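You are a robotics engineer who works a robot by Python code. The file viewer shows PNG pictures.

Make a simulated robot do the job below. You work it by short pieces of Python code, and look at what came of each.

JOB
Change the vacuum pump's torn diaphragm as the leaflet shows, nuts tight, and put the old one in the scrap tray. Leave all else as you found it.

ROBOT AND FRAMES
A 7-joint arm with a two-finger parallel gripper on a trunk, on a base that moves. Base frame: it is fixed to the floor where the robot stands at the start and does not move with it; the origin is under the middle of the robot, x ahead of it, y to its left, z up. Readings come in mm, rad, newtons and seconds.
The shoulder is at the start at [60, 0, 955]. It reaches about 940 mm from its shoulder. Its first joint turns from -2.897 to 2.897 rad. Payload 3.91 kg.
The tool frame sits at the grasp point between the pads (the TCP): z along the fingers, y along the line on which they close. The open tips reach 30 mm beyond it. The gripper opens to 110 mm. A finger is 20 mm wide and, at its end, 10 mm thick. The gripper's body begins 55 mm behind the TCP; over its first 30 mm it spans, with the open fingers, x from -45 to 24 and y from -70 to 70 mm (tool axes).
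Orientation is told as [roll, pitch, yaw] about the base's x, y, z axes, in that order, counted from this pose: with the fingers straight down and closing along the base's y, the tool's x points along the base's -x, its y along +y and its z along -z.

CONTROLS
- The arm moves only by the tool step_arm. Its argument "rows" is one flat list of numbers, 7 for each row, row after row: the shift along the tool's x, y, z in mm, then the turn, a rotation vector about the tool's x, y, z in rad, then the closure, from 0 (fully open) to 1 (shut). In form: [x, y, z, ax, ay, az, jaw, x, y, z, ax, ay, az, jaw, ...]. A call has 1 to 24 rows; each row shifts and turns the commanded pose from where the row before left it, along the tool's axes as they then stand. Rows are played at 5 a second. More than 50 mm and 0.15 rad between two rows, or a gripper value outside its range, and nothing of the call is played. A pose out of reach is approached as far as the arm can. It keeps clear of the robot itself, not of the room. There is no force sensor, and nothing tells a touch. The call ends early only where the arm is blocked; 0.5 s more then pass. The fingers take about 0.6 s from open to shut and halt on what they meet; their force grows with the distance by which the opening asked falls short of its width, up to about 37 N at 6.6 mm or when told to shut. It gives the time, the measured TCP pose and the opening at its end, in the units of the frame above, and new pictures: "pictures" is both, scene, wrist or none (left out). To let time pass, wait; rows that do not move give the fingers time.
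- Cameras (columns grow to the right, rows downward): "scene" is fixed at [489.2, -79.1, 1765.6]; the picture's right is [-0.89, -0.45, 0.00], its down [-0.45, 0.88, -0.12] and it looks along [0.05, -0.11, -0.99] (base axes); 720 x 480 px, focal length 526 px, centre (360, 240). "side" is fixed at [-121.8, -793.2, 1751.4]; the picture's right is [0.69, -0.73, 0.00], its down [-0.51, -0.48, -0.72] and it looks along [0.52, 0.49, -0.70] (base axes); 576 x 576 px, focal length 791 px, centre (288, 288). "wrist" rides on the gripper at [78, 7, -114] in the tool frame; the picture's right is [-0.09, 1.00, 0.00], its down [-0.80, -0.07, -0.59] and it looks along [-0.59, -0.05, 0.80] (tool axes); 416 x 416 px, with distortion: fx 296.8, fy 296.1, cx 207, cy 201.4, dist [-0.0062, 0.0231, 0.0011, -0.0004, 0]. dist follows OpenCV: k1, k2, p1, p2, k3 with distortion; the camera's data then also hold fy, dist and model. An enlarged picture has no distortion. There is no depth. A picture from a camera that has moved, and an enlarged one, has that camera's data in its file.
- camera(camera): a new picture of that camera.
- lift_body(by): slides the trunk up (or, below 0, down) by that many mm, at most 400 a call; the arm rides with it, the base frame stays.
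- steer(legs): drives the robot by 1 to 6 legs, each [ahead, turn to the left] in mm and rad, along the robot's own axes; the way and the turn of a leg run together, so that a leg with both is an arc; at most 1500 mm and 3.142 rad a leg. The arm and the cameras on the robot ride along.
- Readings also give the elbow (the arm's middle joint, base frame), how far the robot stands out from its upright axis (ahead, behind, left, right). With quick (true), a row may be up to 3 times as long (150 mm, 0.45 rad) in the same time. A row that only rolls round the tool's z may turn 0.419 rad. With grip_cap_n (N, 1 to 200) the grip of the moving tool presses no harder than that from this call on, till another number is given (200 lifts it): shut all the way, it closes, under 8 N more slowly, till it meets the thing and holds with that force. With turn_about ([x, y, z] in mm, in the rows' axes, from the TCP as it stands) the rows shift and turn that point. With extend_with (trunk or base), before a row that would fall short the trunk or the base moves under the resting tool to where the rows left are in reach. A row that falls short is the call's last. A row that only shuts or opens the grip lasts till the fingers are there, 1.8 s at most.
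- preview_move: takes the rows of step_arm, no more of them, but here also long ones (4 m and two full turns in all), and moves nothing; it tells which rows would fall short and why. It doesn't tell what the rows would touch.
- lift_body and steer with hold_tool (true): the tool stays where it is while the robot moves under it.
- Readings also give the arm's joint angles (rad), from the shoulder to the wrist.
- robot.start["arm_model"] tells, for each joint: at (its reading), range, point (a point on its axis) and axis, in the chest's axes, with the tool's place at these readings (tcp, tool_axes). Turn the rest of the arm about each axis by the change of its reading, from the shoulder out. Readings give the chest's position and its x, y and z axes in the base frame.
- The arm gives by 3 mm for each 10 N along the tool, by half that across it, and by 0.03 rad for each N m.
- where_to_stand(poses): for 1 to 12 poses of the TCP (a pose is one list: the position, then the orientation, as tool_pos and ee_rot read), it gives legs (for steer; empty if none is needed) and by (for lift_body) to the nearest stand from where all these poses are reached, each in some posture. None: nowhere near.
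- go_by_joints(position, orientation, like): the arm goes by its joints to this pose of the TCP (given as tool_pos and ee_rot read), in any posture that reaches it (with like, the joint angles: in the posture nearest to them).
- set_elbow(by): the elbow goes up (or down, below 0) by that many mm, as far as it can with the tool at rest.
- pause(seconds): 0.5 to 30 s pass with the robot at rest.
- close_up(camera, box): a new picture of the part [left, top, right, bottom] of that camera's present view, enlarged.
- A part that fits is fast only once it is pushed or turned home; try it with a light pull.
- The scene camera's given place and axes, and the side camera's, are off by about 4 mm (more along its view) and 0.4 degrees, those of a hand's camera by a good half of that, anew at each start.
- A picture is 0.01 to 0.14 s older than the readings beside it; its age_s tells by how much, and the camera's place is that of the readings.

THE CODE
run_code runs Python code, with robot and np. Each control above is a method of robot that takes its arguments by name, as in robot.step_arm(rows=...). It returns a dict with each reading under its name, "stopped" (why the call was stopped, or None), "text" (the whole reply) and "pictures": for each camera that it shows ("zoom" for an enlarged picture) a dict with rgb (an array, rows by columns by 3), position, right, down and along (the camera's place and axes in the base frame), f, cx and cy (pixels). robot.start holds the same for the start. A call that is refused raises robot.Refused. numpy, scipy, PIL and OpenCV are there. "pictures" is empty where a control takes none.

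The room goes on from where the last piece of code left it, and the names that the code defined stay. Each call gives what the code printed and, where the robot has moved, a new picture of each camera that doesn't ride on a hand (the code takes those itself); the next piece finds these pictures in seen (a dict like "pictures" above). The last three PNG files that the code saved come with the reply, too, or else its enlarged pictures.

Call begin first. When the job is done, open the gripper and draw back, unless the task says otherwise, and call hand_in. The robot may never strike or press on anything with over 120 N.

Request:
begin()

```text
The code runs in /workdir/runs/start0.
clock: 0.0
tool_pos: [454.5, 149.3, 992.6]
ee_rot: [0.001, 0.001, 0.0]
width: 110.1
joint angles: [-0.159, 0.15, 0.222, 1.901, -0.037, 1.094, 0.396]
elbow: [150.2, 22.4, 1326.4]
trunk travel left (down, up): [-400.0, 210.0]
robot x, y, heading: [-0.2, 2.8, 0.002]
stands out: [508.0, 250.0, 258.0, 258.0]
chest position: [-0.7, 0.5, 955.9]
chest axes: [[1.0, 0.0, 0.0], [0.0, 1.0, -0.0001], [0.0, 0.0001, 1.0]]
at 0 s; pictures: scene, side
```

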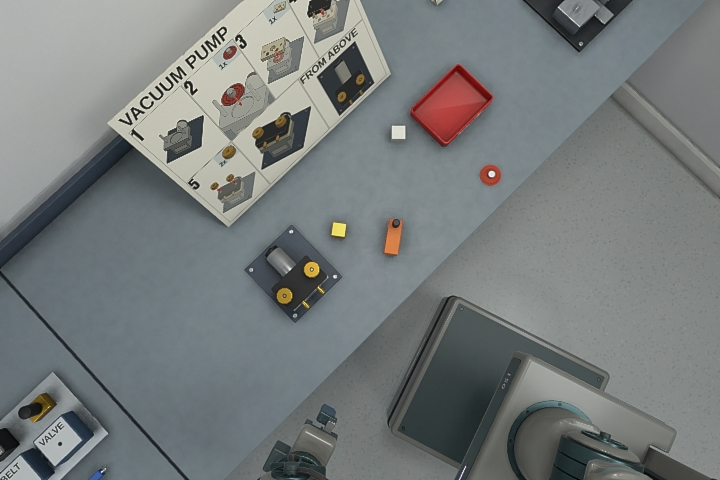

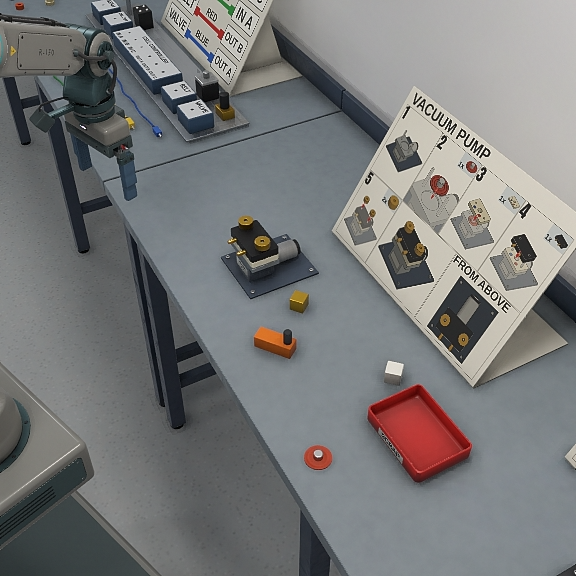

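```python
from PIL import Image
import cv2
def save(p,name,scale=1):
    im=Image.fromarray(p['rgb'])
    if scale!=1: im=im.resize((int(im.width*scale),int(im.height*scale)),Image.LANCZOS)
    im.save(name)
r=robot.close_up(camera='side',box=[320,80,576,390]); save(r['pictures']['zoom'],'a.png',1.5)
print(r['text']); print(r['pictures']['zoom']['rgb'].shape)
r=robot.close_up(camera='scene',box=[100,0,400,230]); save(r['pictures']['zoom'],'b.png',1.5)
r=robot.close_up(camera='side',box=[210,200,330,320]); save(r['pictures']['zoom'],'c.png',1.5)
print(robot.start.keys()); print(robot.start['arm_model'])
```

```text
1.86 times; it has an f, cx and cy of its own
(576, 576, 3)
dict_keys(['stopped', 'text', 'clock', 'tool_pos', 'ee_rot', 'width', 'joint angles', 'elbow', 'trunk travel left (down, up)', 'robot x, y, heading', 'stands out', 'chest position', 'chest axes', 'pictures', 'arm_model'])
{'at': [-0.1597, 0.1508, 0.22201, 1.90066, -0.03718, 1.09397, 0.39619], 'range': [[-2.86234, 2.86234], [-1.46608, 2.05949], [-2.56563, 2.56563], [0.03491, 2.56563], [-2.86234, 2.86234], [-2.00713, 2.00713], [-3.00197, 3.00197]], 'point': [[60.0, -0.1, -159.9], [60.0, -0.1, 0.1], [76.9, 2.6, 112.8], [151.0, 22.9, 370.2], [259.3, 66.7, 352.4], [454.4, 148.4, 243.2], [454.4, 148.4, 173.2]], 'axis': [[0.0, 0.0001, -1.0], [-0.159, 0.9873, 0.0001], [0.1483, 0.0238, 0.9887], [-0.37, 0.9284, 0.0332], [0.8197, 0.3431, -0.4587], [-0.386, 0.9225, 0.0001], [0.0002, 0.0002, -1.0]], 'slides': [False, False, False, False, False, False, False], 'tcp': [454.4, 148.4, 38.2], 'tool_axes': [[-1.0, -0.0001, -0.0002], [-0.0001, 1.0, 0.0002], [0.0002, 0.0002, -1.0]]}
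at 0 s; pictures: a.png, b.png, c.png
```

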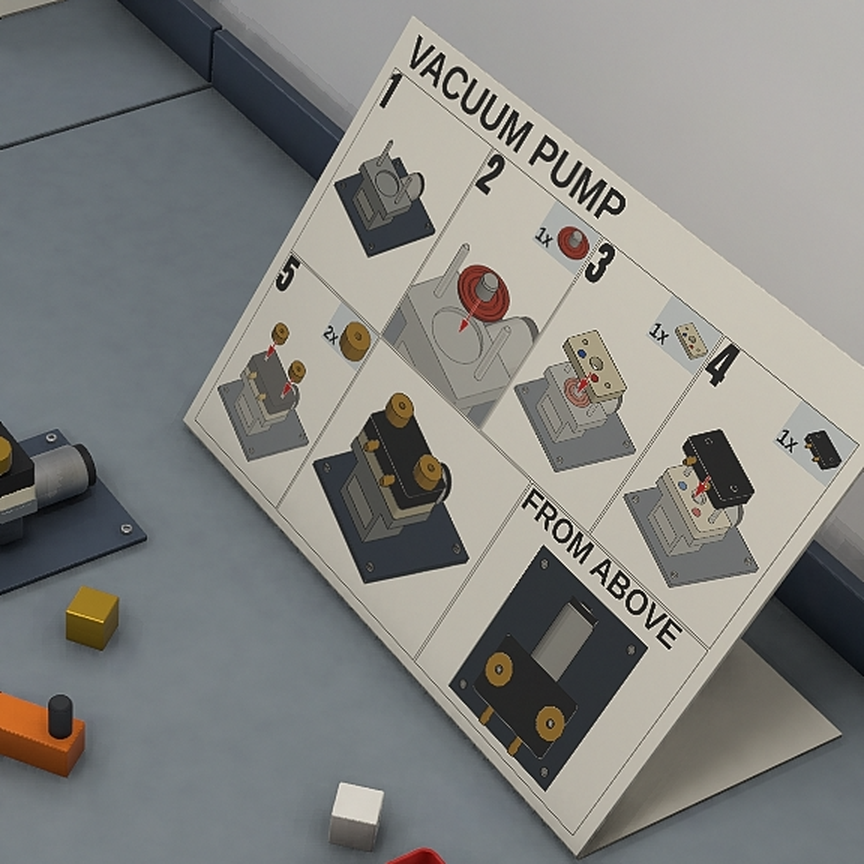

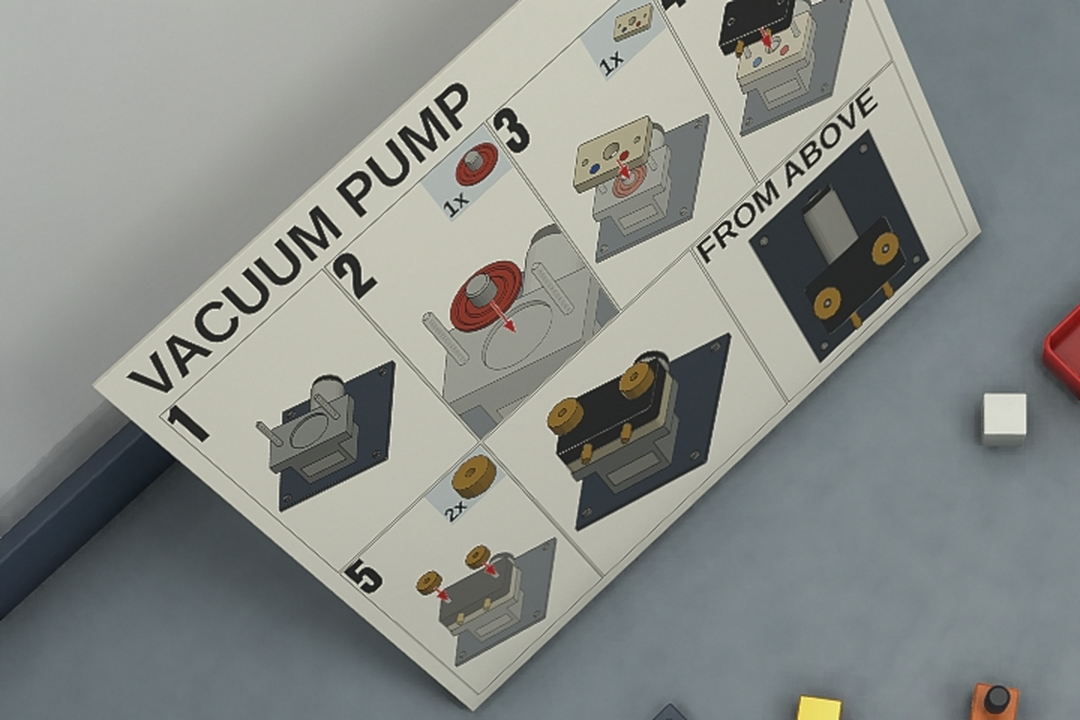

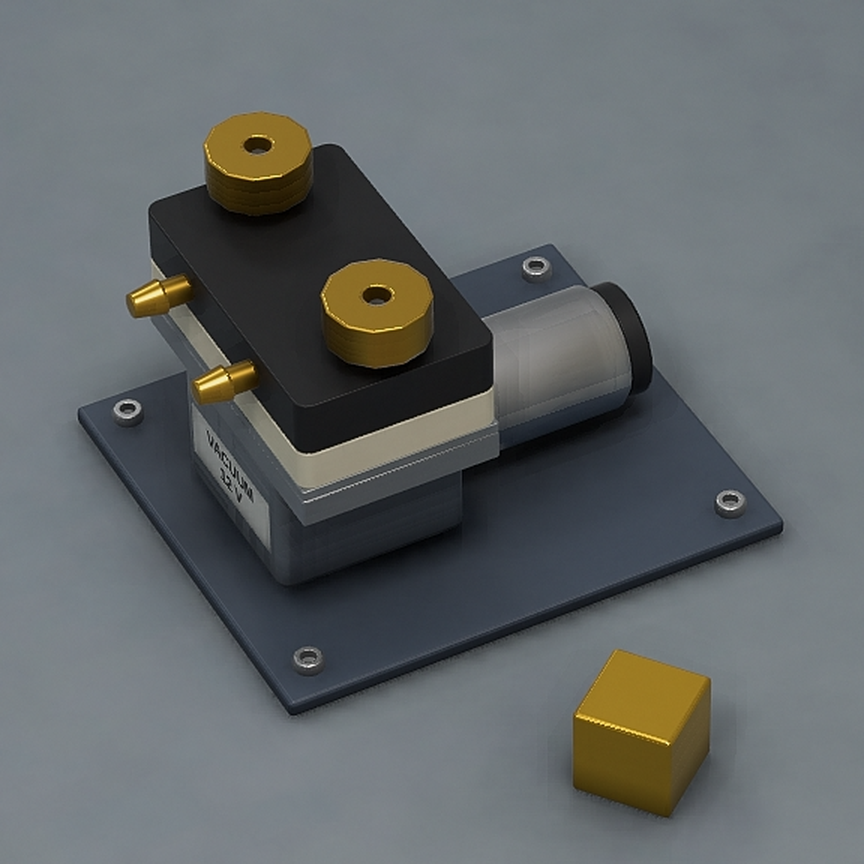

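```python
r=robot.close_up(camera='side',box=[400,130,490,220]); save(r['pictures']['zoom'],'a.png',1.5)
r=robot.close_up(camera='side',box=[440,170,560,290]); save(r['pictures']['zoom'],'b.png',1.5)
r=robot.close_up(camera='scene',box=[240,0,384,96]); save(r['pictures']['zoom'],'c.png',1.5)
```

```text
at 0 s; pictures: a.png, b.png, c.png
```

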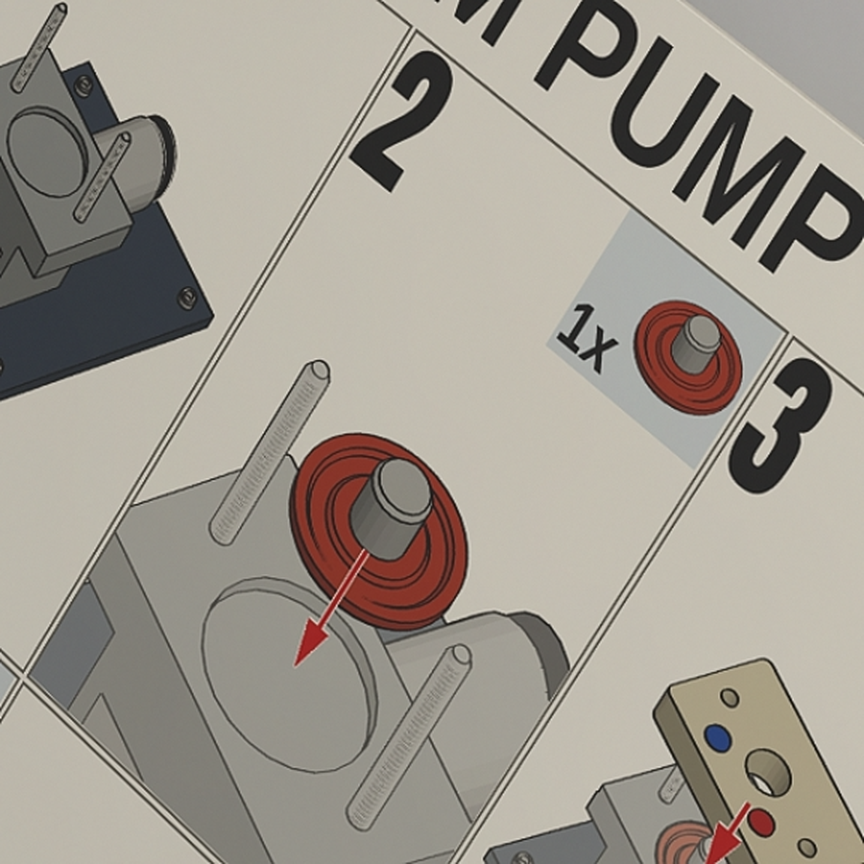

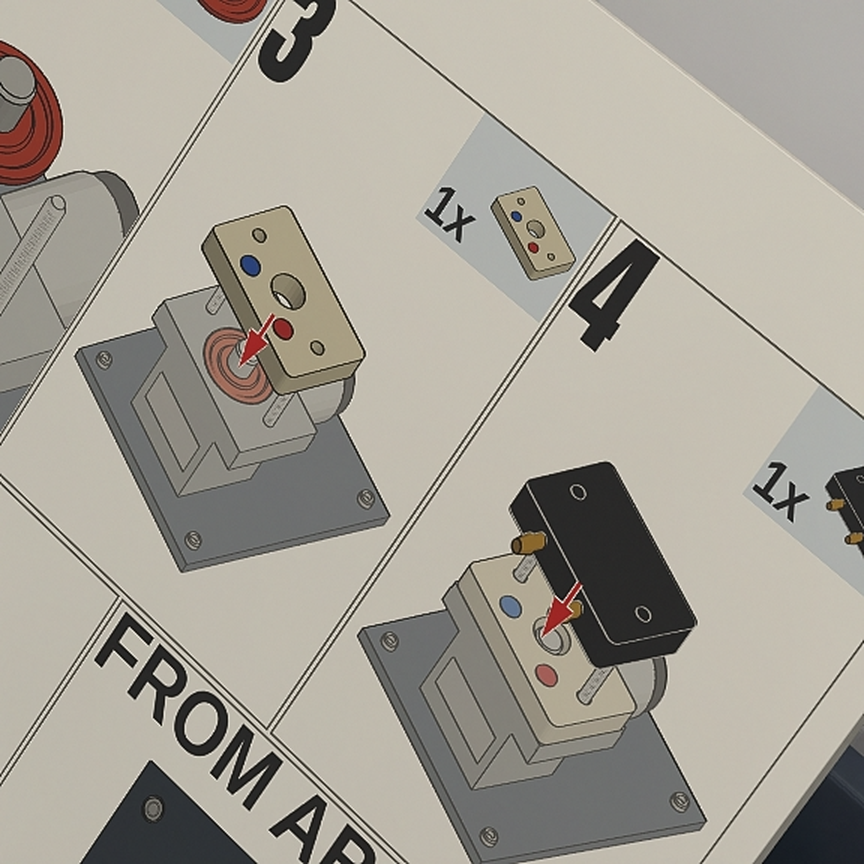

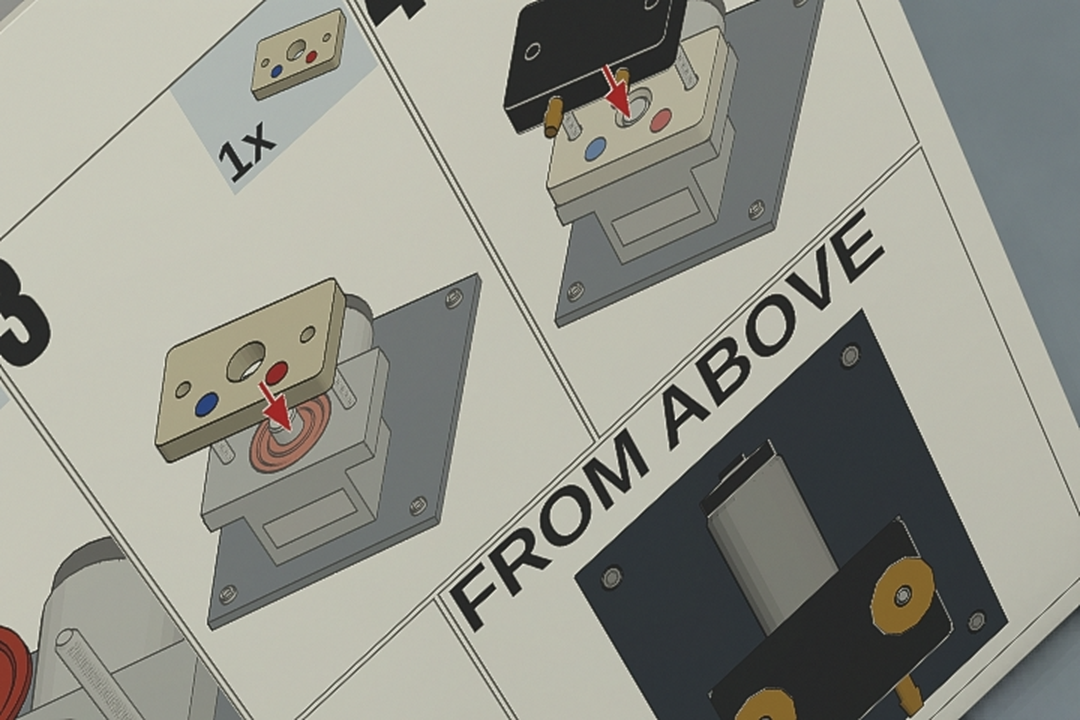

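```python
r=robot.close_up(camera='side',box=[280,370,490,490]); save(r['pictures']['zoom'],'a.png',1.5)
r=robot.close_up(camera='scene',box=[230,215,380,330]); save(r['pictures']['zoom'],'b.png',1.5)
r=robot.close_up(camera='side',box=[288,428,348,488]); save(r['pictures']['zoom'],'c.png',1.5)
```

```text
at 0 s; pictures: a.png, b.png, c.png
```

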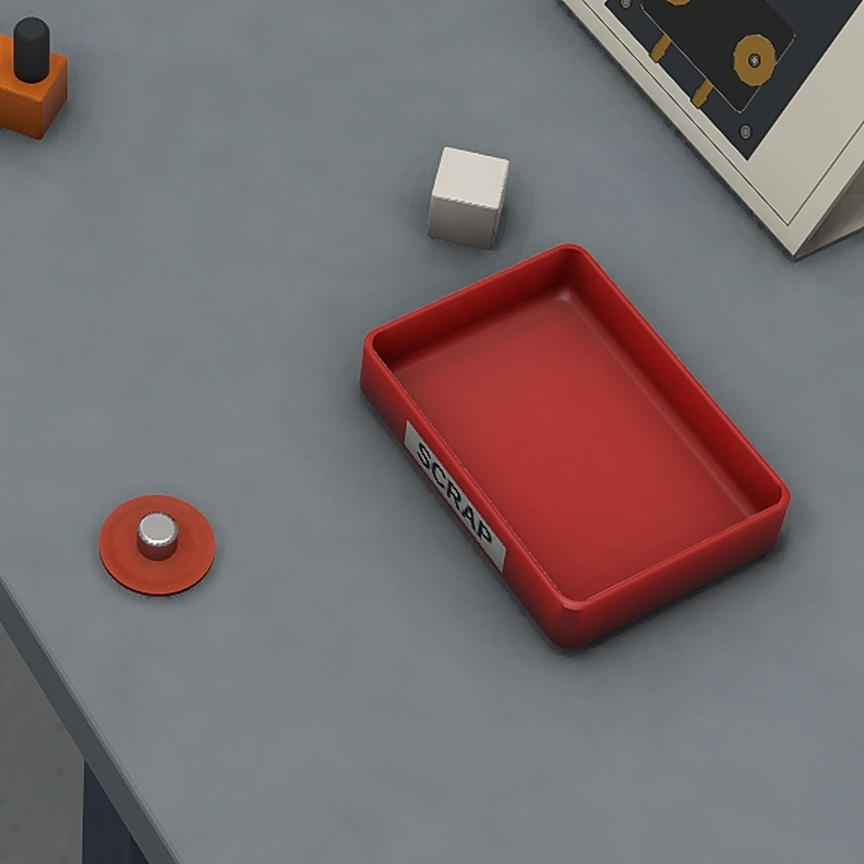

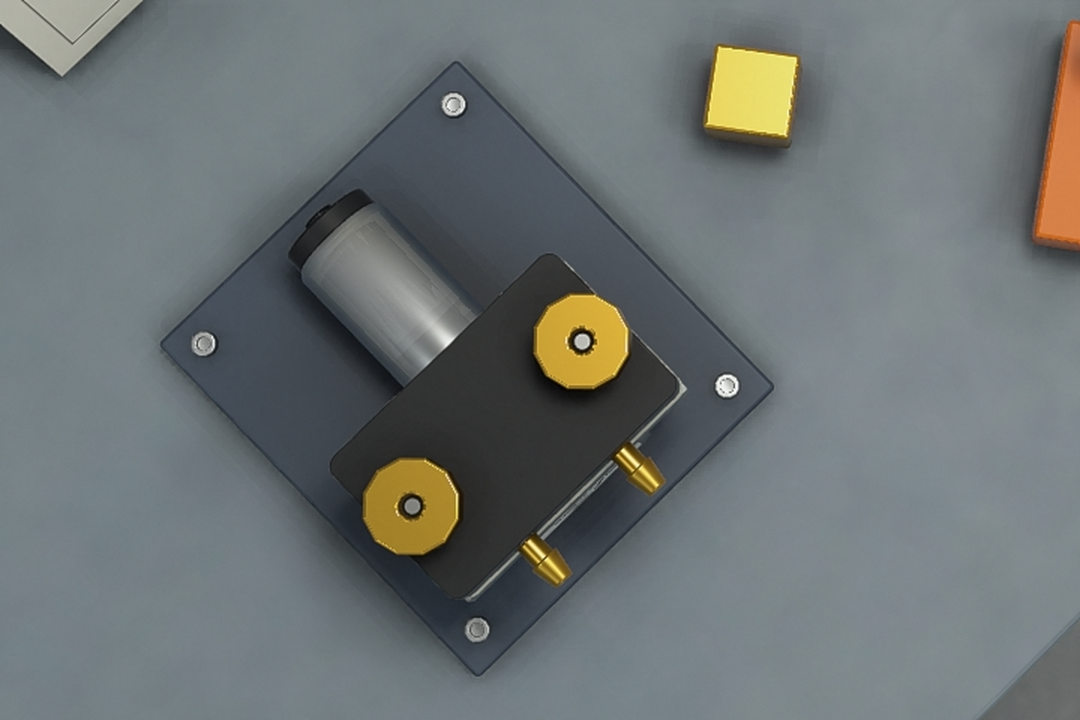

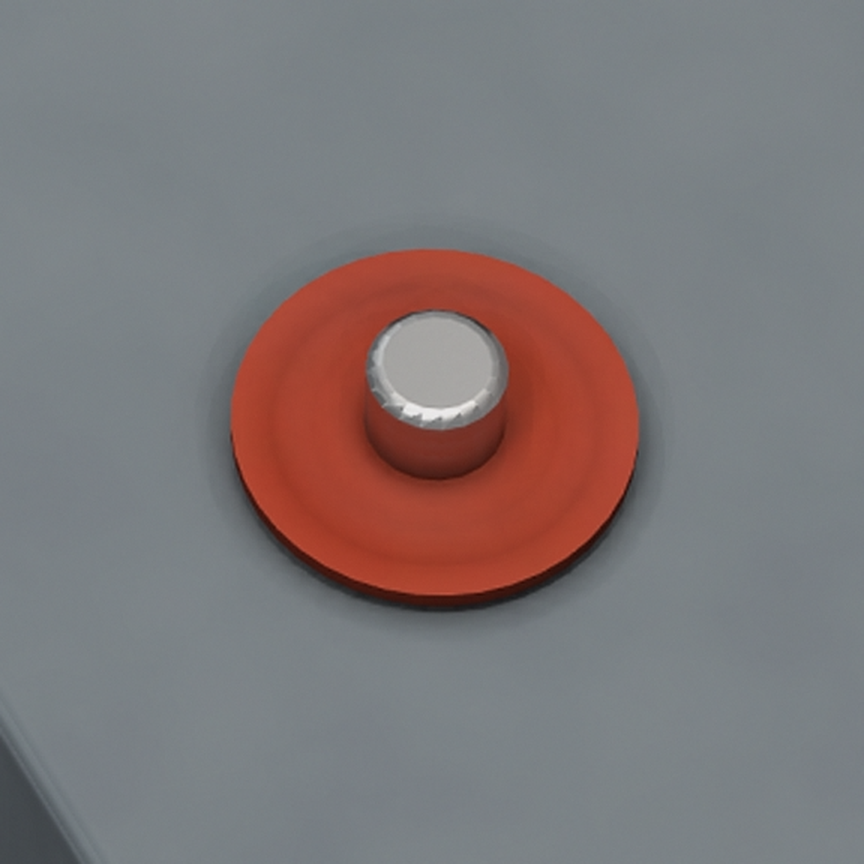

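```python
from scipy.spatial.transform import Rotation as Rot
def ray(p,u,v,s=1):
    # u,v in saved picture scaled by s
    u=(u+0.5)/s-0.5; v=(v+0.5)/s-0.5
    d=np.array(p['along'])+np.array(p['right'])*(u-p['cx'])/p['f']+np.array(p['down'])*(v-p['cy'])/p.get('fy',p['f'])
    return np.array(p['position'],float),d/np.linalg.norm(d)
def tri(rays):
    A=np.zeros((3,3));b=np.zeros(3)
    for o,d in rays:
        M=np.eye(3)-np.outer(d,d);A+=M;b+=M@o
    x=np.linalg.solve(A,b)
    return x,[round(float(np.linalg.norm((np.eye(3)-np.outer(d,d))@(x-o))),2) for o,d in rays]
def onz(r,z):
    o,d=r; return o+d*(z-o[2])/d[2]
def proj(p,X,s=1):
    q=np.array(X)-np.array(p['position']); zz=q@np.array(p['along'])
    u=p['cx']+p['f']*(q@np.array(p['right']))/zz; v=p['cy']+p['f']*(q@np.array(p['down']))/zz
    return np.array([(u+.5)*s-.5,(v+.5)*s-.5])
np.set_printoptions(precision=2,suppress=True)
S=robot.close_up(camera='side',box=[210,200,330,320])['pictures']['zoom']
T=robot.close_up(camera='scene',box=[230,215,380,330])['pictures']['zoom']
print({k:v for k,v in S.items() if k!='rgb'});print({k:v for k,v in T.items() if k!='rgb'})
pairs={'nutL':((258,145),(412,506)),'nutR':((377,295),(582,341)),'s1':((127,409),(477,629)),'s2':((308,657),(727,385)),'s3':((730,500),(454,104)),'s4':((537,265),(203,343)),
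'c_front':((293,706),(774,386)),'c_l':((79,410),(478,676)),'c_r':((783,524),(456,61)),'cube':((643,697),(753,92))}
for k,(a,b) in pairs.items():
    print(k,*tri([ray(S,*a,1.5),ray(T,*b,1.5)]))
S2=robot.close_up(camera='side',box=[288,428,348,488])['pictures']['zoom']
T0=robot.start['pictures']['scene'];S0=robot.start['pictures']['side']
print('dia top',*tri([ray(S2,437,360,1.5),ray(T0,491.5,174)]))
print('tray',*tri([ray(S0,418,386),ray(T0,458,65)]),*tri([ray(S0,370,408),ray(T0,445,146)]))
save(robot.camera(camera='wrist')['pictures']['wrist'],'a.png',2)
```

```text
{'position': array([-121.8, -793.2, 1751.4]), 'right': array([ 0.69, -0.73,  0.  ]), 'down': array([-0.51, -0.48, -0.72]), 'along': array([ 0.52,  0.49, -0.7 ]), 'f': 3798.1, 'cx': 374.4, 'cy': 422.4, 'age_s': 0.107}
{'position': array([ 489.2,  -79.1, 1765.6]), 'right': array([-0.89, -0.45,  0.  ]), 'down': array([-0.45,  0.88, -0.12]), 'along': array([ 0.05, -0.11, -0.99]), 'f': 2196.8, 'cx': 589.6, 'cy': 104.3, 'age_s': 0.096}
nutL [597.62 -26.98 893.95] [9.97, 9.97]
nutR [578.   -85.83 894.53] [9.78, 9.78]
s1 [575.59   0.62 806.96] [10.57, 10.57]
s2 [543.84 -94.6  807.99] [10.22, 10.22]
s3 [ 652.25 -131.13  810.03] [10.43, 10.43]
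s4 [684.37 -36.17 809.08] [10.71, 10.71]
c_front [ 532.02 -100.86  804.33] [9.87, 9.87]
c_l [569.71  12.49 802.94] [10.26, 10.26]
c_r [ 658.5  -142.96  805.5 ] [10.43, 10.43]
cube [ 575.05 -172.68  826.09] [9.68, 9.68]
dia top [ 373.66 -394.55  814.44] [8.64, 8.64]
tray [ 499.84 -480.08  934.84] [29.14, 29.14] [ 475.27 -400.88  825.73] [6.42, 6.42]
at 0 s; pictures: a.png
```

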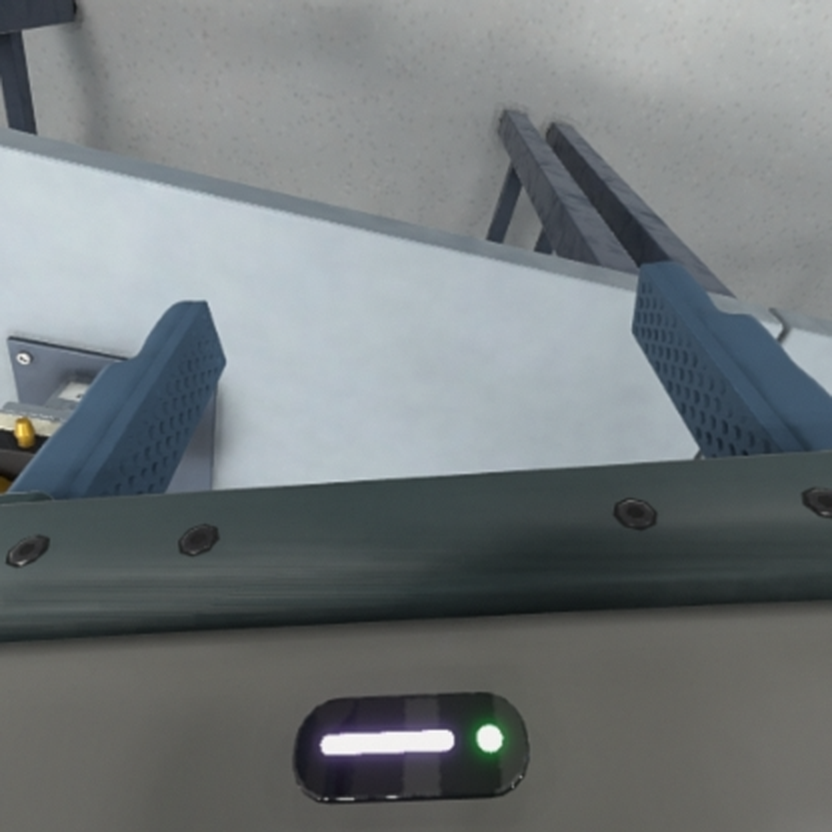

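```python
R0=np.diag([-1.,1,-1])
def Rof(rpy): return Rot.from_euler('xyz',rpy).as_matrix()@R0
def rpyof(R): return Rot.from_matrix(R@R0).as_euler('xyz')
class St: pass
st=St(); st.r=robot.start; st.jaw=0.0
st.p=np.array(robot.start['tool_pos'],float); st.R=Rof(robot.start['ee_rot'])   # commanded pose (tracked)
def meas(): return np.array(st.r['tool_pos'],float),Rof(st.r['ee_rot'])
def show(tag=''):
    r=st.r
    print(tag,'t',r['clock'],'pos',np.array(r['tool_pos']),'rot',[round(float(x),3) for x in r['ee_rot']],'w',r['width'],'cmd',st.p,'q',np.array(r['joint angles']),'stop',r['stopped'])
def mkrows(p,R,jaw,step=40,astep=0.14,n=None):
    d=np.array(p,float)-st.p; rv=Rot.from_matrix(st.R.T@R).as_rotvec()
    if n is None: n=max(1,int(np.ceil(max(np.linalg.norm(d)/step,np.linalg.norm(rv)/astep)-1e-9)))
    rows=[];Rc=st.R.copy()
    for i in range(n):
        rows.append(list(Rc.T@(d/n))+list(rv/n)+[jaw]); Rc=Rc@Rot.from_rotvec(rv/n).as_matrix()
    return rows
def play(rows,**kw):
    for i in range(0,len(rows),24):
        ch=rows[i:i+24]
        r=robot.step_arm(rows=[float(x) for row in ch for x in row],**kw); st.r=r
        for row in ch:
            st.p=st.p+st.R@np.array(row[:3]); st.R=st.R@Rot.from_rotvec(row[3:6]).as_matrix(); st.jaw=row[6]
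        if r['stopped']:
            print('STOPPED',r['text']); st.p,st.R=meas(); raise RuntimeError('stopped')
    return r
def go(p=None,yaw=None,jaw=None,R=None,step=40,astep=0.14,n=None,**kw):
    if p is None: p=st.p
    if R is None: R=st.R if yaw is None else Rof([0,0,yaw])
    if jaw is None: jaw=st.jaw
    return play(mkrows(p,R,jaw,step,astep,n),**kw)
def J(w): return float(np.clip(1-w/110.,0,1))
YAW=np.radians(-18.4)
go([588,-56,1010],YAW); show()
print(st.r['text'])
w=robot.camera(camera='wrist')['pictures']['wrist']; save(w,'a.png',2)
print({k:v for k,v in w.items() if k!='rgb'})
print(repr(w['right'].tolist()), st.r['tool_pos'], st.r['ee_rot'])
```

```text
t 1.9 pos [ 587.1  -57.6 1011. ] rot [-0.004, 0.003, -0.322] w 110.1 cmd [ 588.  -56. 1010.] q [ 0.12  0.41  0.02  1.47 -0.01  1.26  0.22] stop None
clock: 1.9
tool_pos: [587.1, -57.6, 1011.0]
ee_rot: [-0.004, 0.003, -0.322]
width: 110.1
joint angles: [0.119, 0.414, 0.017, 1.47, -0.012, 1.26, 0.223]
elbow: [248.7, -23.4, 1287.9]
joints allow a turn about the tool's z of: [2.967, -4.014]
trunk travel left (down, up): [-400.0, 210.0]
robot x, y, heading: [-0.2, 2.8, 0.002]
stands out: [636.0, 250.0, 258.0, 258.0]
chest position: [-0.9, 0.6, 955.9]
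chest axes: [[1.0, -0.0001, 0.0002], [0.0001, 1.0, -0.0002], [-0.0002, 0.0002, 1.0]]
{'position': array([ 518.2,  -26. , 1125.6]), 'right': array([ 0.4 ,  0.92, -0.01]), 'down': array([ 0.74, -0.32,  0.59]), 'along': array([ 0.54, -0.24, -0.8 ]), 'f': 296.8, 'cx': 207.0, 'cy': 201.4, 'fy': 296.1, 'dist': array([-0.01,  0.02,  0.  , -0.  ,  0.  ]), 'model': 'radial', 'age_s': 0.108}
[0.3978, 0.9174, -0.0052] [587.1, -57.6, 1011.0] [-0.004, 0.003, -0.322]
at 2 s; pictures: scene, side, a.png
```

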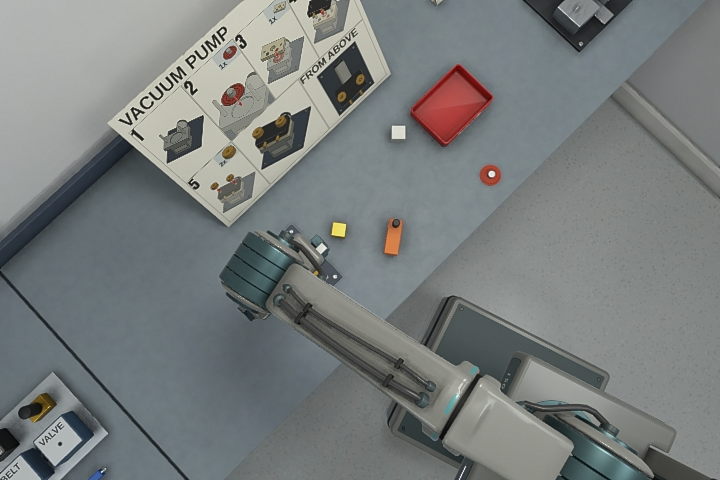

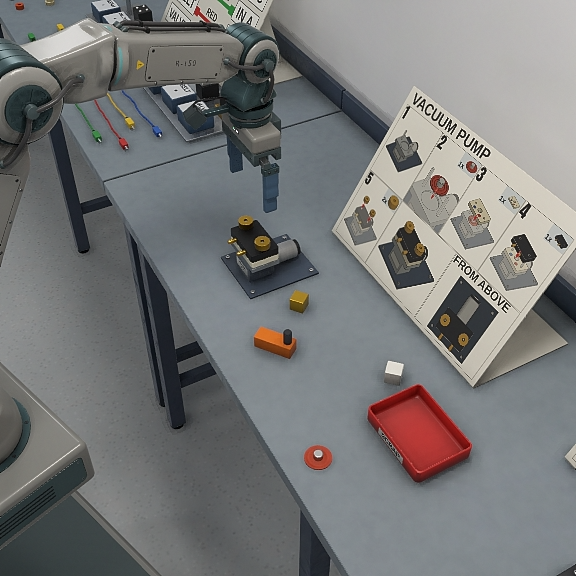

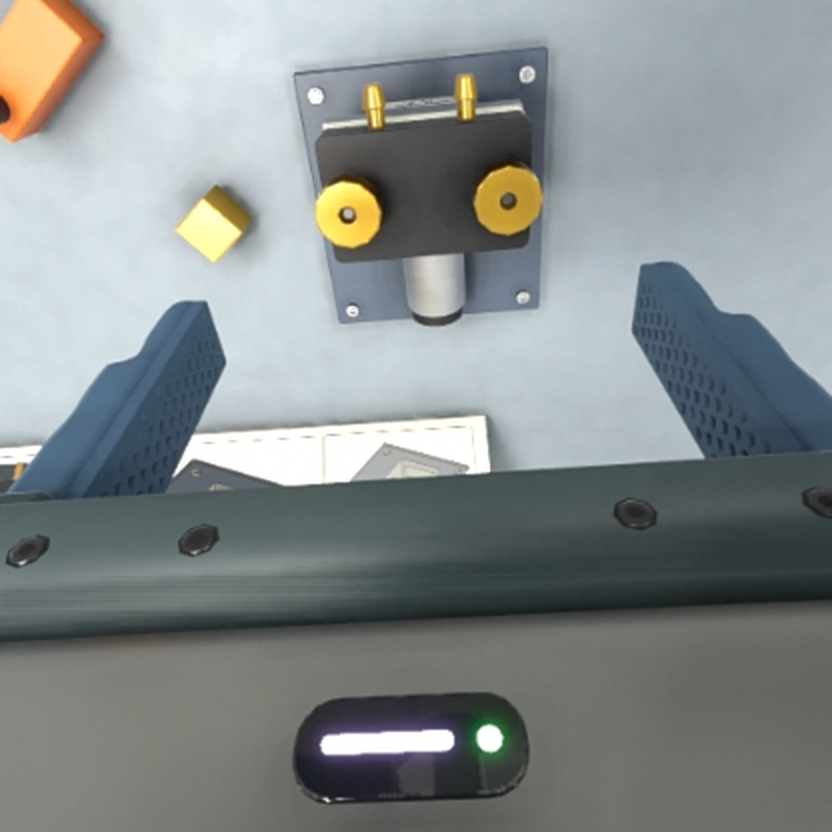

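```python
def zoomat(X,half=35,cam='wrist'):
    w=robot.camera(camera=cam)['pictures'][cam]
    u,v=proj(w,X); H,W=w['rgb'].shape[:2]
    hx=half*W/H
    u=np.clip(u,hx,W-hx); v=np.clip(v,half,H-half)
    z=robot.close_up(camera=cam,box=[int(round(u-hx)),int(round(v-half)),int(round(u-hx))+int(2*hx),int(round(v-half))+2*half])['pictures']['zoom']
    z['cmd']=(st.p.copy(),st.R.copy()); z['meas']=meas()
    return z
def sheet(ims,name,cols=3,scale=1):
    ims=[i['rgb'] if isinstance(i,dict) else i for i in ims]
    h=max(i.shape[0] for i in ims); w=max(i.shape[1] for i in ims)
    rows=(len(ims)+cols-1)//cols
    A=np.zeros((rows*h,cols*w,3),np.uint8)
    for k,i in enumerate(ims): A[k//cols*h:k//cols*h+i.shape[0],k%cols*w:k%cols*w+i.shape[1]]=i
    im=Image.fromarray(A)
    if scale!=1: im=im.resize((int(im.width*scale),int(im.height*scale)),Image.LANCZOS)
    im.save(name)
views=[]
C=np.array([588,-56,880.])
for dy,z,dx in [(0,1010,0),(0,965,0),(-0.8,965,0),(-1.57,965,0),(-2.4,965,0),(0.8,965,0),(1.57,965,0),(2.4,965,0),(3.1,965,0)]:
    go([588,-56,z],YAW+dy) if abs(dy-0.8)>1e-6 else (go(yaw=YAW-0.8),go([588,-56,z],YAW+dy))
    robot.pause(seconds=0.5); st.r=robot.pause(seconds=0.5); show()
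    views.append(zoomat(C,90))
sheet(views,'a.png')
```

```text
t 3.2 pos [ 587.2  -57.2 1010.9] rot [-0.006, -0.003, -0.321] w 110.1 cmd [ 588.  -56. 1010.] q [ 0.12  0.41  0.02  1.47 -0.01  1.26  0.23] stop None
 t 5.1 pos [588.1 -57.3 966. ] rot [-0.006, -0.003, -0.321] w 110.1 cmd [588. -56. 965.] q [ 0.12  0.44  0.02  1.56 -0.01  1.14  0.23] stop None
 t 7.6 pos [588.2 -57.7 965.9] rot [0.0, -0.006, -1.118] w 110.1 cmd [588. -56. 965.] q [ 0.    0.45 -0.14  1.56  0.06  1.14  0.96] stop None
 t 10.3 pos [588.  -56.4 965.3] rot [0.003, -0.003, -1.892] w 110.1 cmd [588. -56. 965.] q [-0.11  0.46 -0.3   1.56  0.14  1.15  1.67] stop None
 t 12.9 pos [588.9 -56.3 964.9] rot [0.0, -0.002, -2.721] w 110.1 cmd [588. -56. 965.] q [-0.23  0.48 -0.47  1.55  0.23  1.16  2.43] stop None
 t 19.5 pos [587.4 -56.1 965.4] rot [-0.003, -0.003, 0.478] w 110.1 cmd [588. -56. 965.] q [ 0.22  0.45  0.15  1.56 -0.07  1.14 -0.53] stop None
 t 22.0 pos [588.1 -56.4 965.6] rot [-0.004, -0.003, 1.248] w 110.1 cmd [588. -56. 965.] q [ 0.33  0.46  0.3   1.56 -0.14  1.14 -1.24] stop None
 t 24.6 pos [586.4 -56.8 965.5] rot [-0.003, -0.001, 2.081] w 110.1 cmd [588. -56. 965.] q [ 0.47  0.48  0.5   1.56 -0.24  1.16 -2.  ] stop None
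 t 26.9 pos [588.  -56.7 965. ] rot [-0.002, 0.001, 2.779] w 110.1 cmd [588. -56. 965.] q [ 0.56  0.51  0.65  1.56 -0.33  1.18 -2.63] stop None
at 27 s; pictures: scene, side, a.png
```

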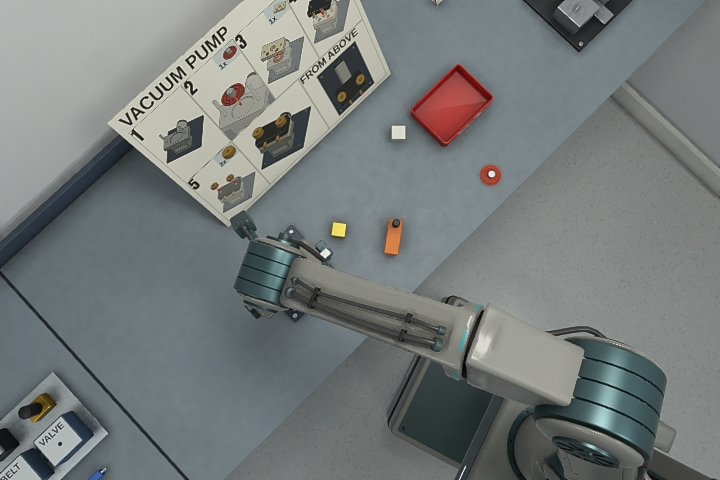

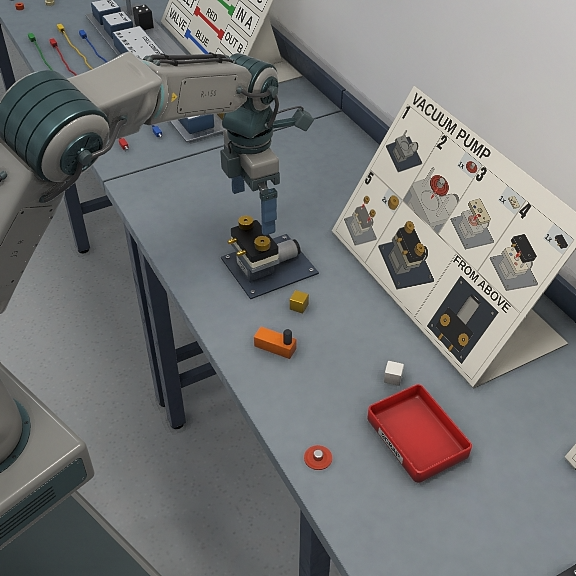

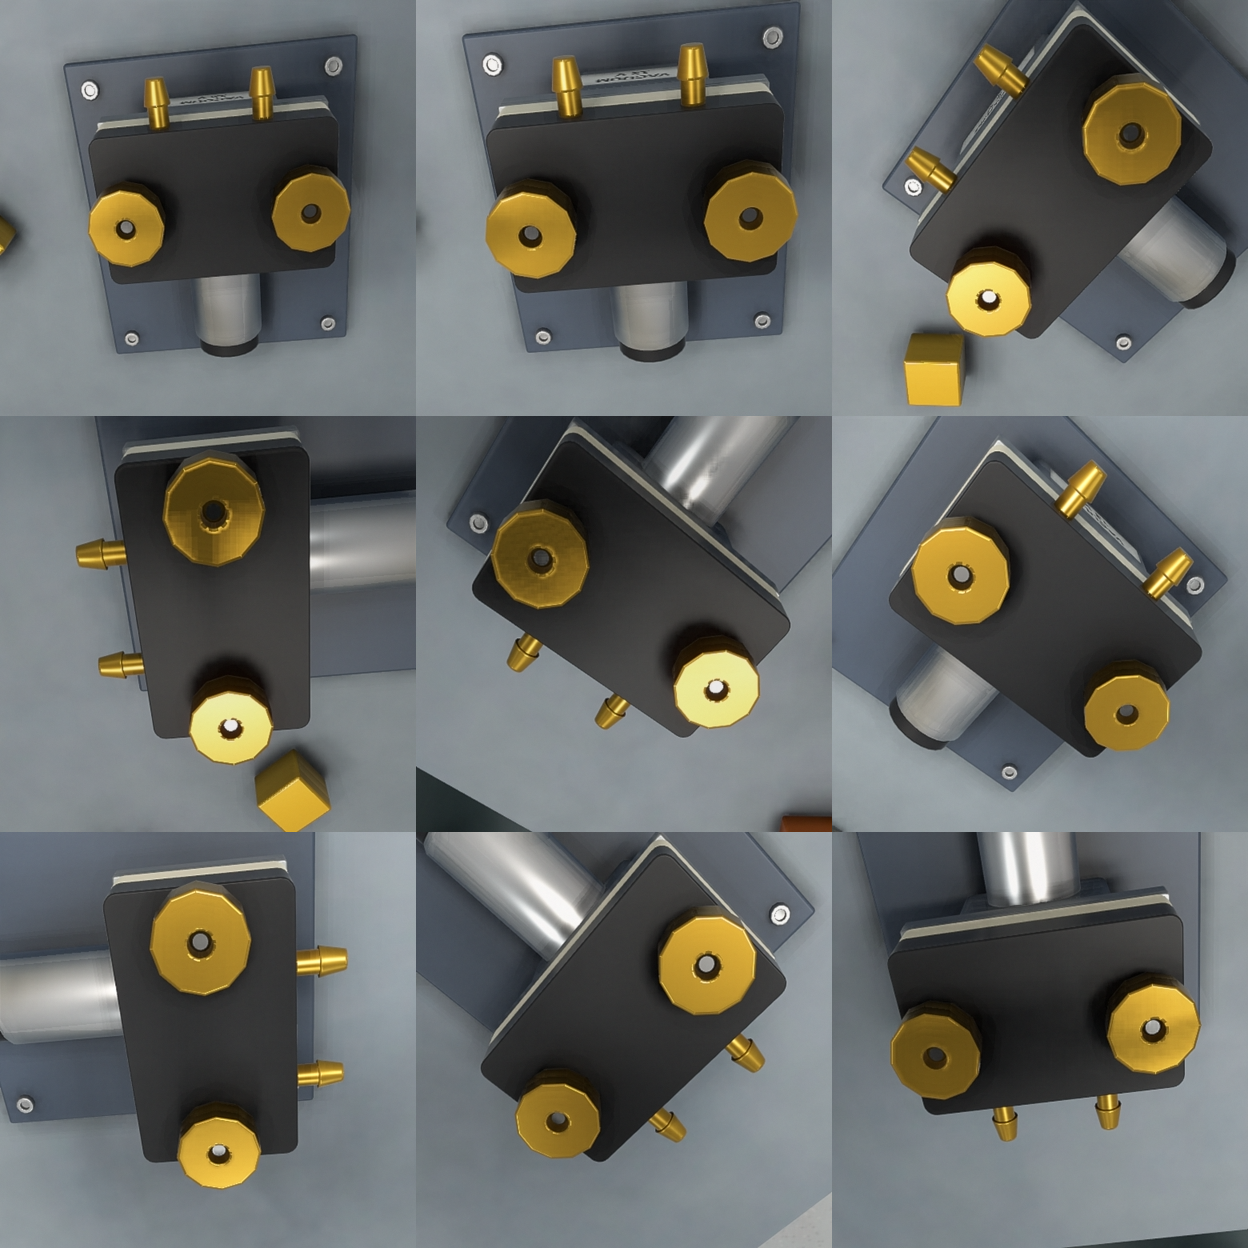

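```python
from scipy.optimize import least_squares
from scipy import ndimage as ndi
obs0=[{'R':(126,227),'L':(311,212),'s2':(90,90),'s1':(334,66),'s3':(132,339),'s4':(328,323)},
{'R':(530,234),'L':(749,215),'s2':(491,64),'s1':(772,37),'s3':(543,337),'s4':(762,321)},
{'R':(989,297),'L':(1130,132),'s2':(912,187),'s3':(1124,343)},
{'R':(231,725),'L':(213,511)},
{'R':(716,686),'L':(541,557),'s1':(478,523)},
{'R':(962,574),'L':(1127,711),'s1':(1195,585),'s4':(1009,772)},
{'R':(200,941),'L':(218,1151),'s4':(25,1105)},
{'R':(707,963),'L':(557,1118),'s2':(780,914)},
{'R':(1153,1027),'L':(935,1054)}]
obs=[];tiles=[]
for k,o in enumerate(obs0):
    for n,(u,v) in o.items():
        u-=k%3*416;v-=k//3*416
        im=views[k]['rgb'].astype(float)
        sub=cv2.getRectSubPix(views[k]['rgb'],(41,41),(u,v)).astype(float)
        yy,xx=np.mgrid[-20:21,-20:21]
        if n in 'RL':
            b=sub[...,2]; m=(b>0.6*b[18:23,18:23].mean())&(xx**2+yy**2<81)
        else:
            g=sub[...,0]; bg=np.median(g[xx**2+yy**2>225]); m=ndi.binary_fill_holes(g>bg+0.45*(np.percentile(g,95)-bg))&(xx**2+yy**2<170)
        l,_=ndi.label(m); 
        if l[20,20]: m=l==l[20,20]
        du,dv=xx[m].mean(),yy[m].mean()
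        if np.hypot(du,dv)>2: du=dv=0
        obs.append((k,n,u+du,v+dv))
        t=cv2.resize(sub.astype(np.uint8),(164,164),interpolation=cv2.INTER_CUBIC); cv2.circle(t,(int((20+du+.5)*4),int((20+dv+.5)*4)),2,(255,0,0),-1); tiles.append(t)
sheet(tiles,'a.png',8)
# nominal mount
def mount(v):
    p,R=v['meas']; M=np.array([v['right'],v['down'],v['along']]).T
    return R.T@(v['position']-p),R.T@M
ms=[mount(v) for v in views]
tc0=np.mean([m[0] for m in ms],0); Rc0=Rot.from_matrix(np.array([m[1] for m in ms])).mean().as_matrix()
print(tc0,np.std([m[0] for m in ms],0)); print(Rc0)
names=['R','L','s1','s2','s3','s4']
X0=np.array([[578,-86,890],[598,-27,890],[576,1,807],[544,-95,808],[652,-131,810],[684,-36,809.]])
def fit(key):
    def res(x):
        tc=tc0+x[:3];Rc=Rc0@Rot.from_rotvec(x[3:6]).as_matrix();X=x[6:].reshape(-1,3);out=[]
        for k,n,u,v in obs:
            V=views[k];p,R=V[key];q=(R@Rc).T@(X[names.index(n)]-p-R@tc)
            out+=[V['cx']+V['f']*q[0]/q[2]-u,V['cy']+V['f']*q[1]/q[2]-v]
        return np.r_[out,x[:3]/2.5*0.7,x[3:6]/0.0045*0.7]
    s=least_squares(res,np.r_[np.zeros(6),X0.ravel()]);print(key,'rms',np.sqrt(np.mean(s.fun[:-6]**2)),s.x[:3],np.degrees(s.x[3:6]));print(s.x[6:].reshape(-1,3));return s
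s1=fit('meas');s2=fit('cmd');print(s2.fun[:-6].reshape(-1,2).T)
print(np.mean([v['meas'][0]-v['cmd'][0] for v in views],0), np.mean([Rot.from_matrix(v['meas'][1]@v['cmd'][1].T).as_rotvec() for v in views],0)*1000)
```

```text
[  76.89    7.2  -114.52] [1.35 0.67 0.6 ]
[[-0.09 -0.8  -0.59]
 [ 1.   -0.07 -0.05]
 [ 0.   -0.59  0.8 ]]
meas rms 1.5985279315642795 [ 0.05 -2.7  -2.4 ] [-0.74  0.04 -0.01]
[[ 579.74  -84.9   897.51]
 [ 599.43  -25.92  897.42]
 [ 576.92    1.17  816.42]
 [ 545.47  -93.1   819.4 ]
 [ 654.33 -129.68  817.54]
 [ 684.5   -35.05  818.86]]
cmd rms 1.0237078478683719 [-1.49 -1.65  0.  ] [-0.37 -0.25 -0.16]
[[ 579.74  -83.97  894.  ]
 [ 599.31  -25.04  894.16]
 [ 576.49    2.53  812.47]
 [ 545.2   -92.05  811.08]
 [ 653.3  -127.4   813.11]
 [ 687.14  -33.49  809.17]]
[[-1.19 -0.79 -0.51 -0.67 -0.03 -0.35 -0.66 -0.88  0.03 -0.55  0.3  -0.42
   0.31  0.13  0.95  0.57 -1.74 -2.22  1.9   1.64  1.11  2.02  0.28  1.97
   0.57  0.08  0.34 -0.82 -0.19 -0.32 -0.54  0.42 -0.64]
 [ 0.14  0.54 -0.53 -0.03 -0.45  0.35 -0.54 -0.34 -0.86 -0.21 -0.84 -0.61
   1.87  1.59  1.15  1.15 -0.1  -0.4  -2.44 -2.67 -0.61 -0.69 -1.55  0.83
  -0.55  1.65  1.64  0.84 -0.53  0.48  0.27  0.62  1.05]]
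[-0.19 -0.77  0.5 ] [-2.13 -1.91  0.36]
at 27 s; pictures: a.png
```

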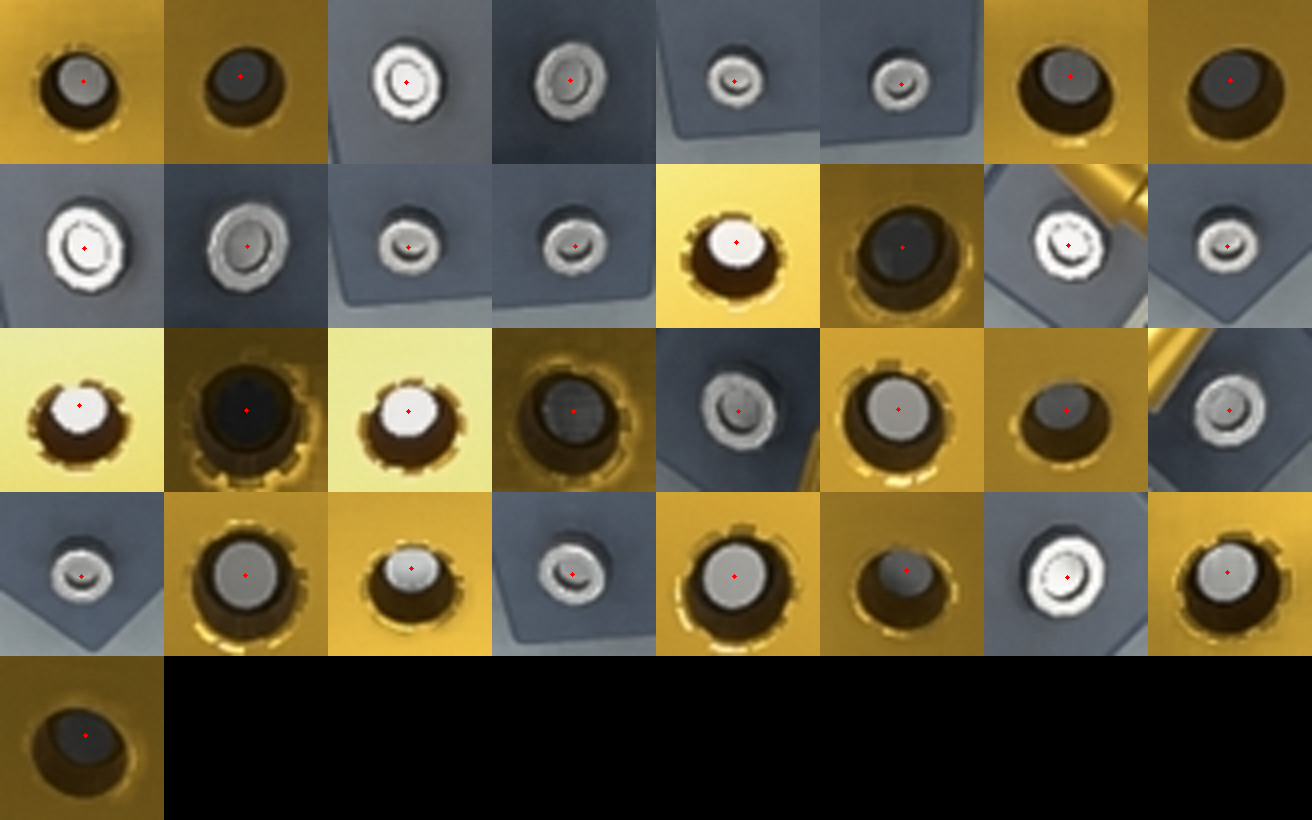

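```python
for v in views:
    M=np.array([v['right'],v['down'],v['along']]).T
    p,R=v['cmd']
    print(mount(v)[0],Rot.from_matrix(Rc0.T@mount(v)[1]).as_rotvec()*1000, '| cmd', R.T@(v['position']-p),Rot.from_matrix(Rc0.T@R.T@M).as_rotvec()*1000)
go([588,-56,975],YAW+1.57); go(yaw=YAW)
fo=robot.close_up(camera='wrist',box=[0,0,416,416])['pictures']['zoom']
go(jaw=1); go(n=2); show()
fc=robot.close_up(camera='wrist',box=[150,100,280,230])['pictures']['zoom']
fs=zoomat(st.p,50,'side')
save(fc,'a.png',2); save(fs,'b.png',1.5); save(fo,'c.png',2)
print({k:v for k,v in fc.items() if k!='rgb'})
```

```text
[  75.32    7.56 -114.67] [ 1.27  0.52 -0.53] | cmd [  76.05    6.85 -115.3 ] [-2.25 -4.01 -4.02]
[  76.18    7.91 -113.68] [1.14 0.91 1.95] | cmd [  76.02    7.38 -114.4 ] [-2.38 -3.61 -1.54]
[  77.17    7.97 -115.17] [-0.97 -4.41  0.89] | cmd [  76.27    7.16 -115.6 ] [-6.95 -2.12 -1.3 ]
[  77.13    7.03 -114.11] [ 0.   -0.57 -0.71] | cmd [  77.09    6.88 -114.2 ] [-2.72  1.53  1.91]
[  76.93    8.   -114.95] [ 0.52  1.25 -2.22] | cmd [  77.86    8.63 -114.7 ] [-1.48  1.48 -2.23]
[  74.7     6.77 -113.55] [-0.93 -0.81  0.5 ] | cmd [  75.61    7.37 -113.7 ] [-4.18 -3.52 -0.42]
[  76.63    6.48 -114.36] [ 0.98  1.61 -1.43] | cmd [  77.32    6.78 -114.7 ] [-2.35 -1.9  -2.94]
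[  78.97    5.98 -115.  ] [-0.29  0.82  0.71] | cmd [  79.02    7.94 -115.4 ] [-1.55 -0.24 -2.73]
[  78.94    7.09 -115.24] [-1.72  0.68  0.83] | cmd [  79.07    7.96 -115.3 ] [-0.9  -0.9  -0.52]
 t 33.9 pos [587.8 -57.7 976.1] rot [-0.005, -0.003, -0.325] w 0.0 cmd [588. -56. 975.] q [ 0.11  0.43  0.01  1.54 -0.01  1.16  0.23] stop None
{'position': array([ 518.2,  -24.7, 1089.9]), 'right': array([ 0.4 ,  0.92, -0.  ]), 'down': array([ 0.74, -0.32,  0.6 ]), 'along': array([ 0.55, -0.24, -0.8 ]), 'f': 946.5, 'cx': 182.2, 'cy': 324.5, 'age_s': 0.114}
at 34 s; pictures: scene, side, a.png, b.png, c.png
```

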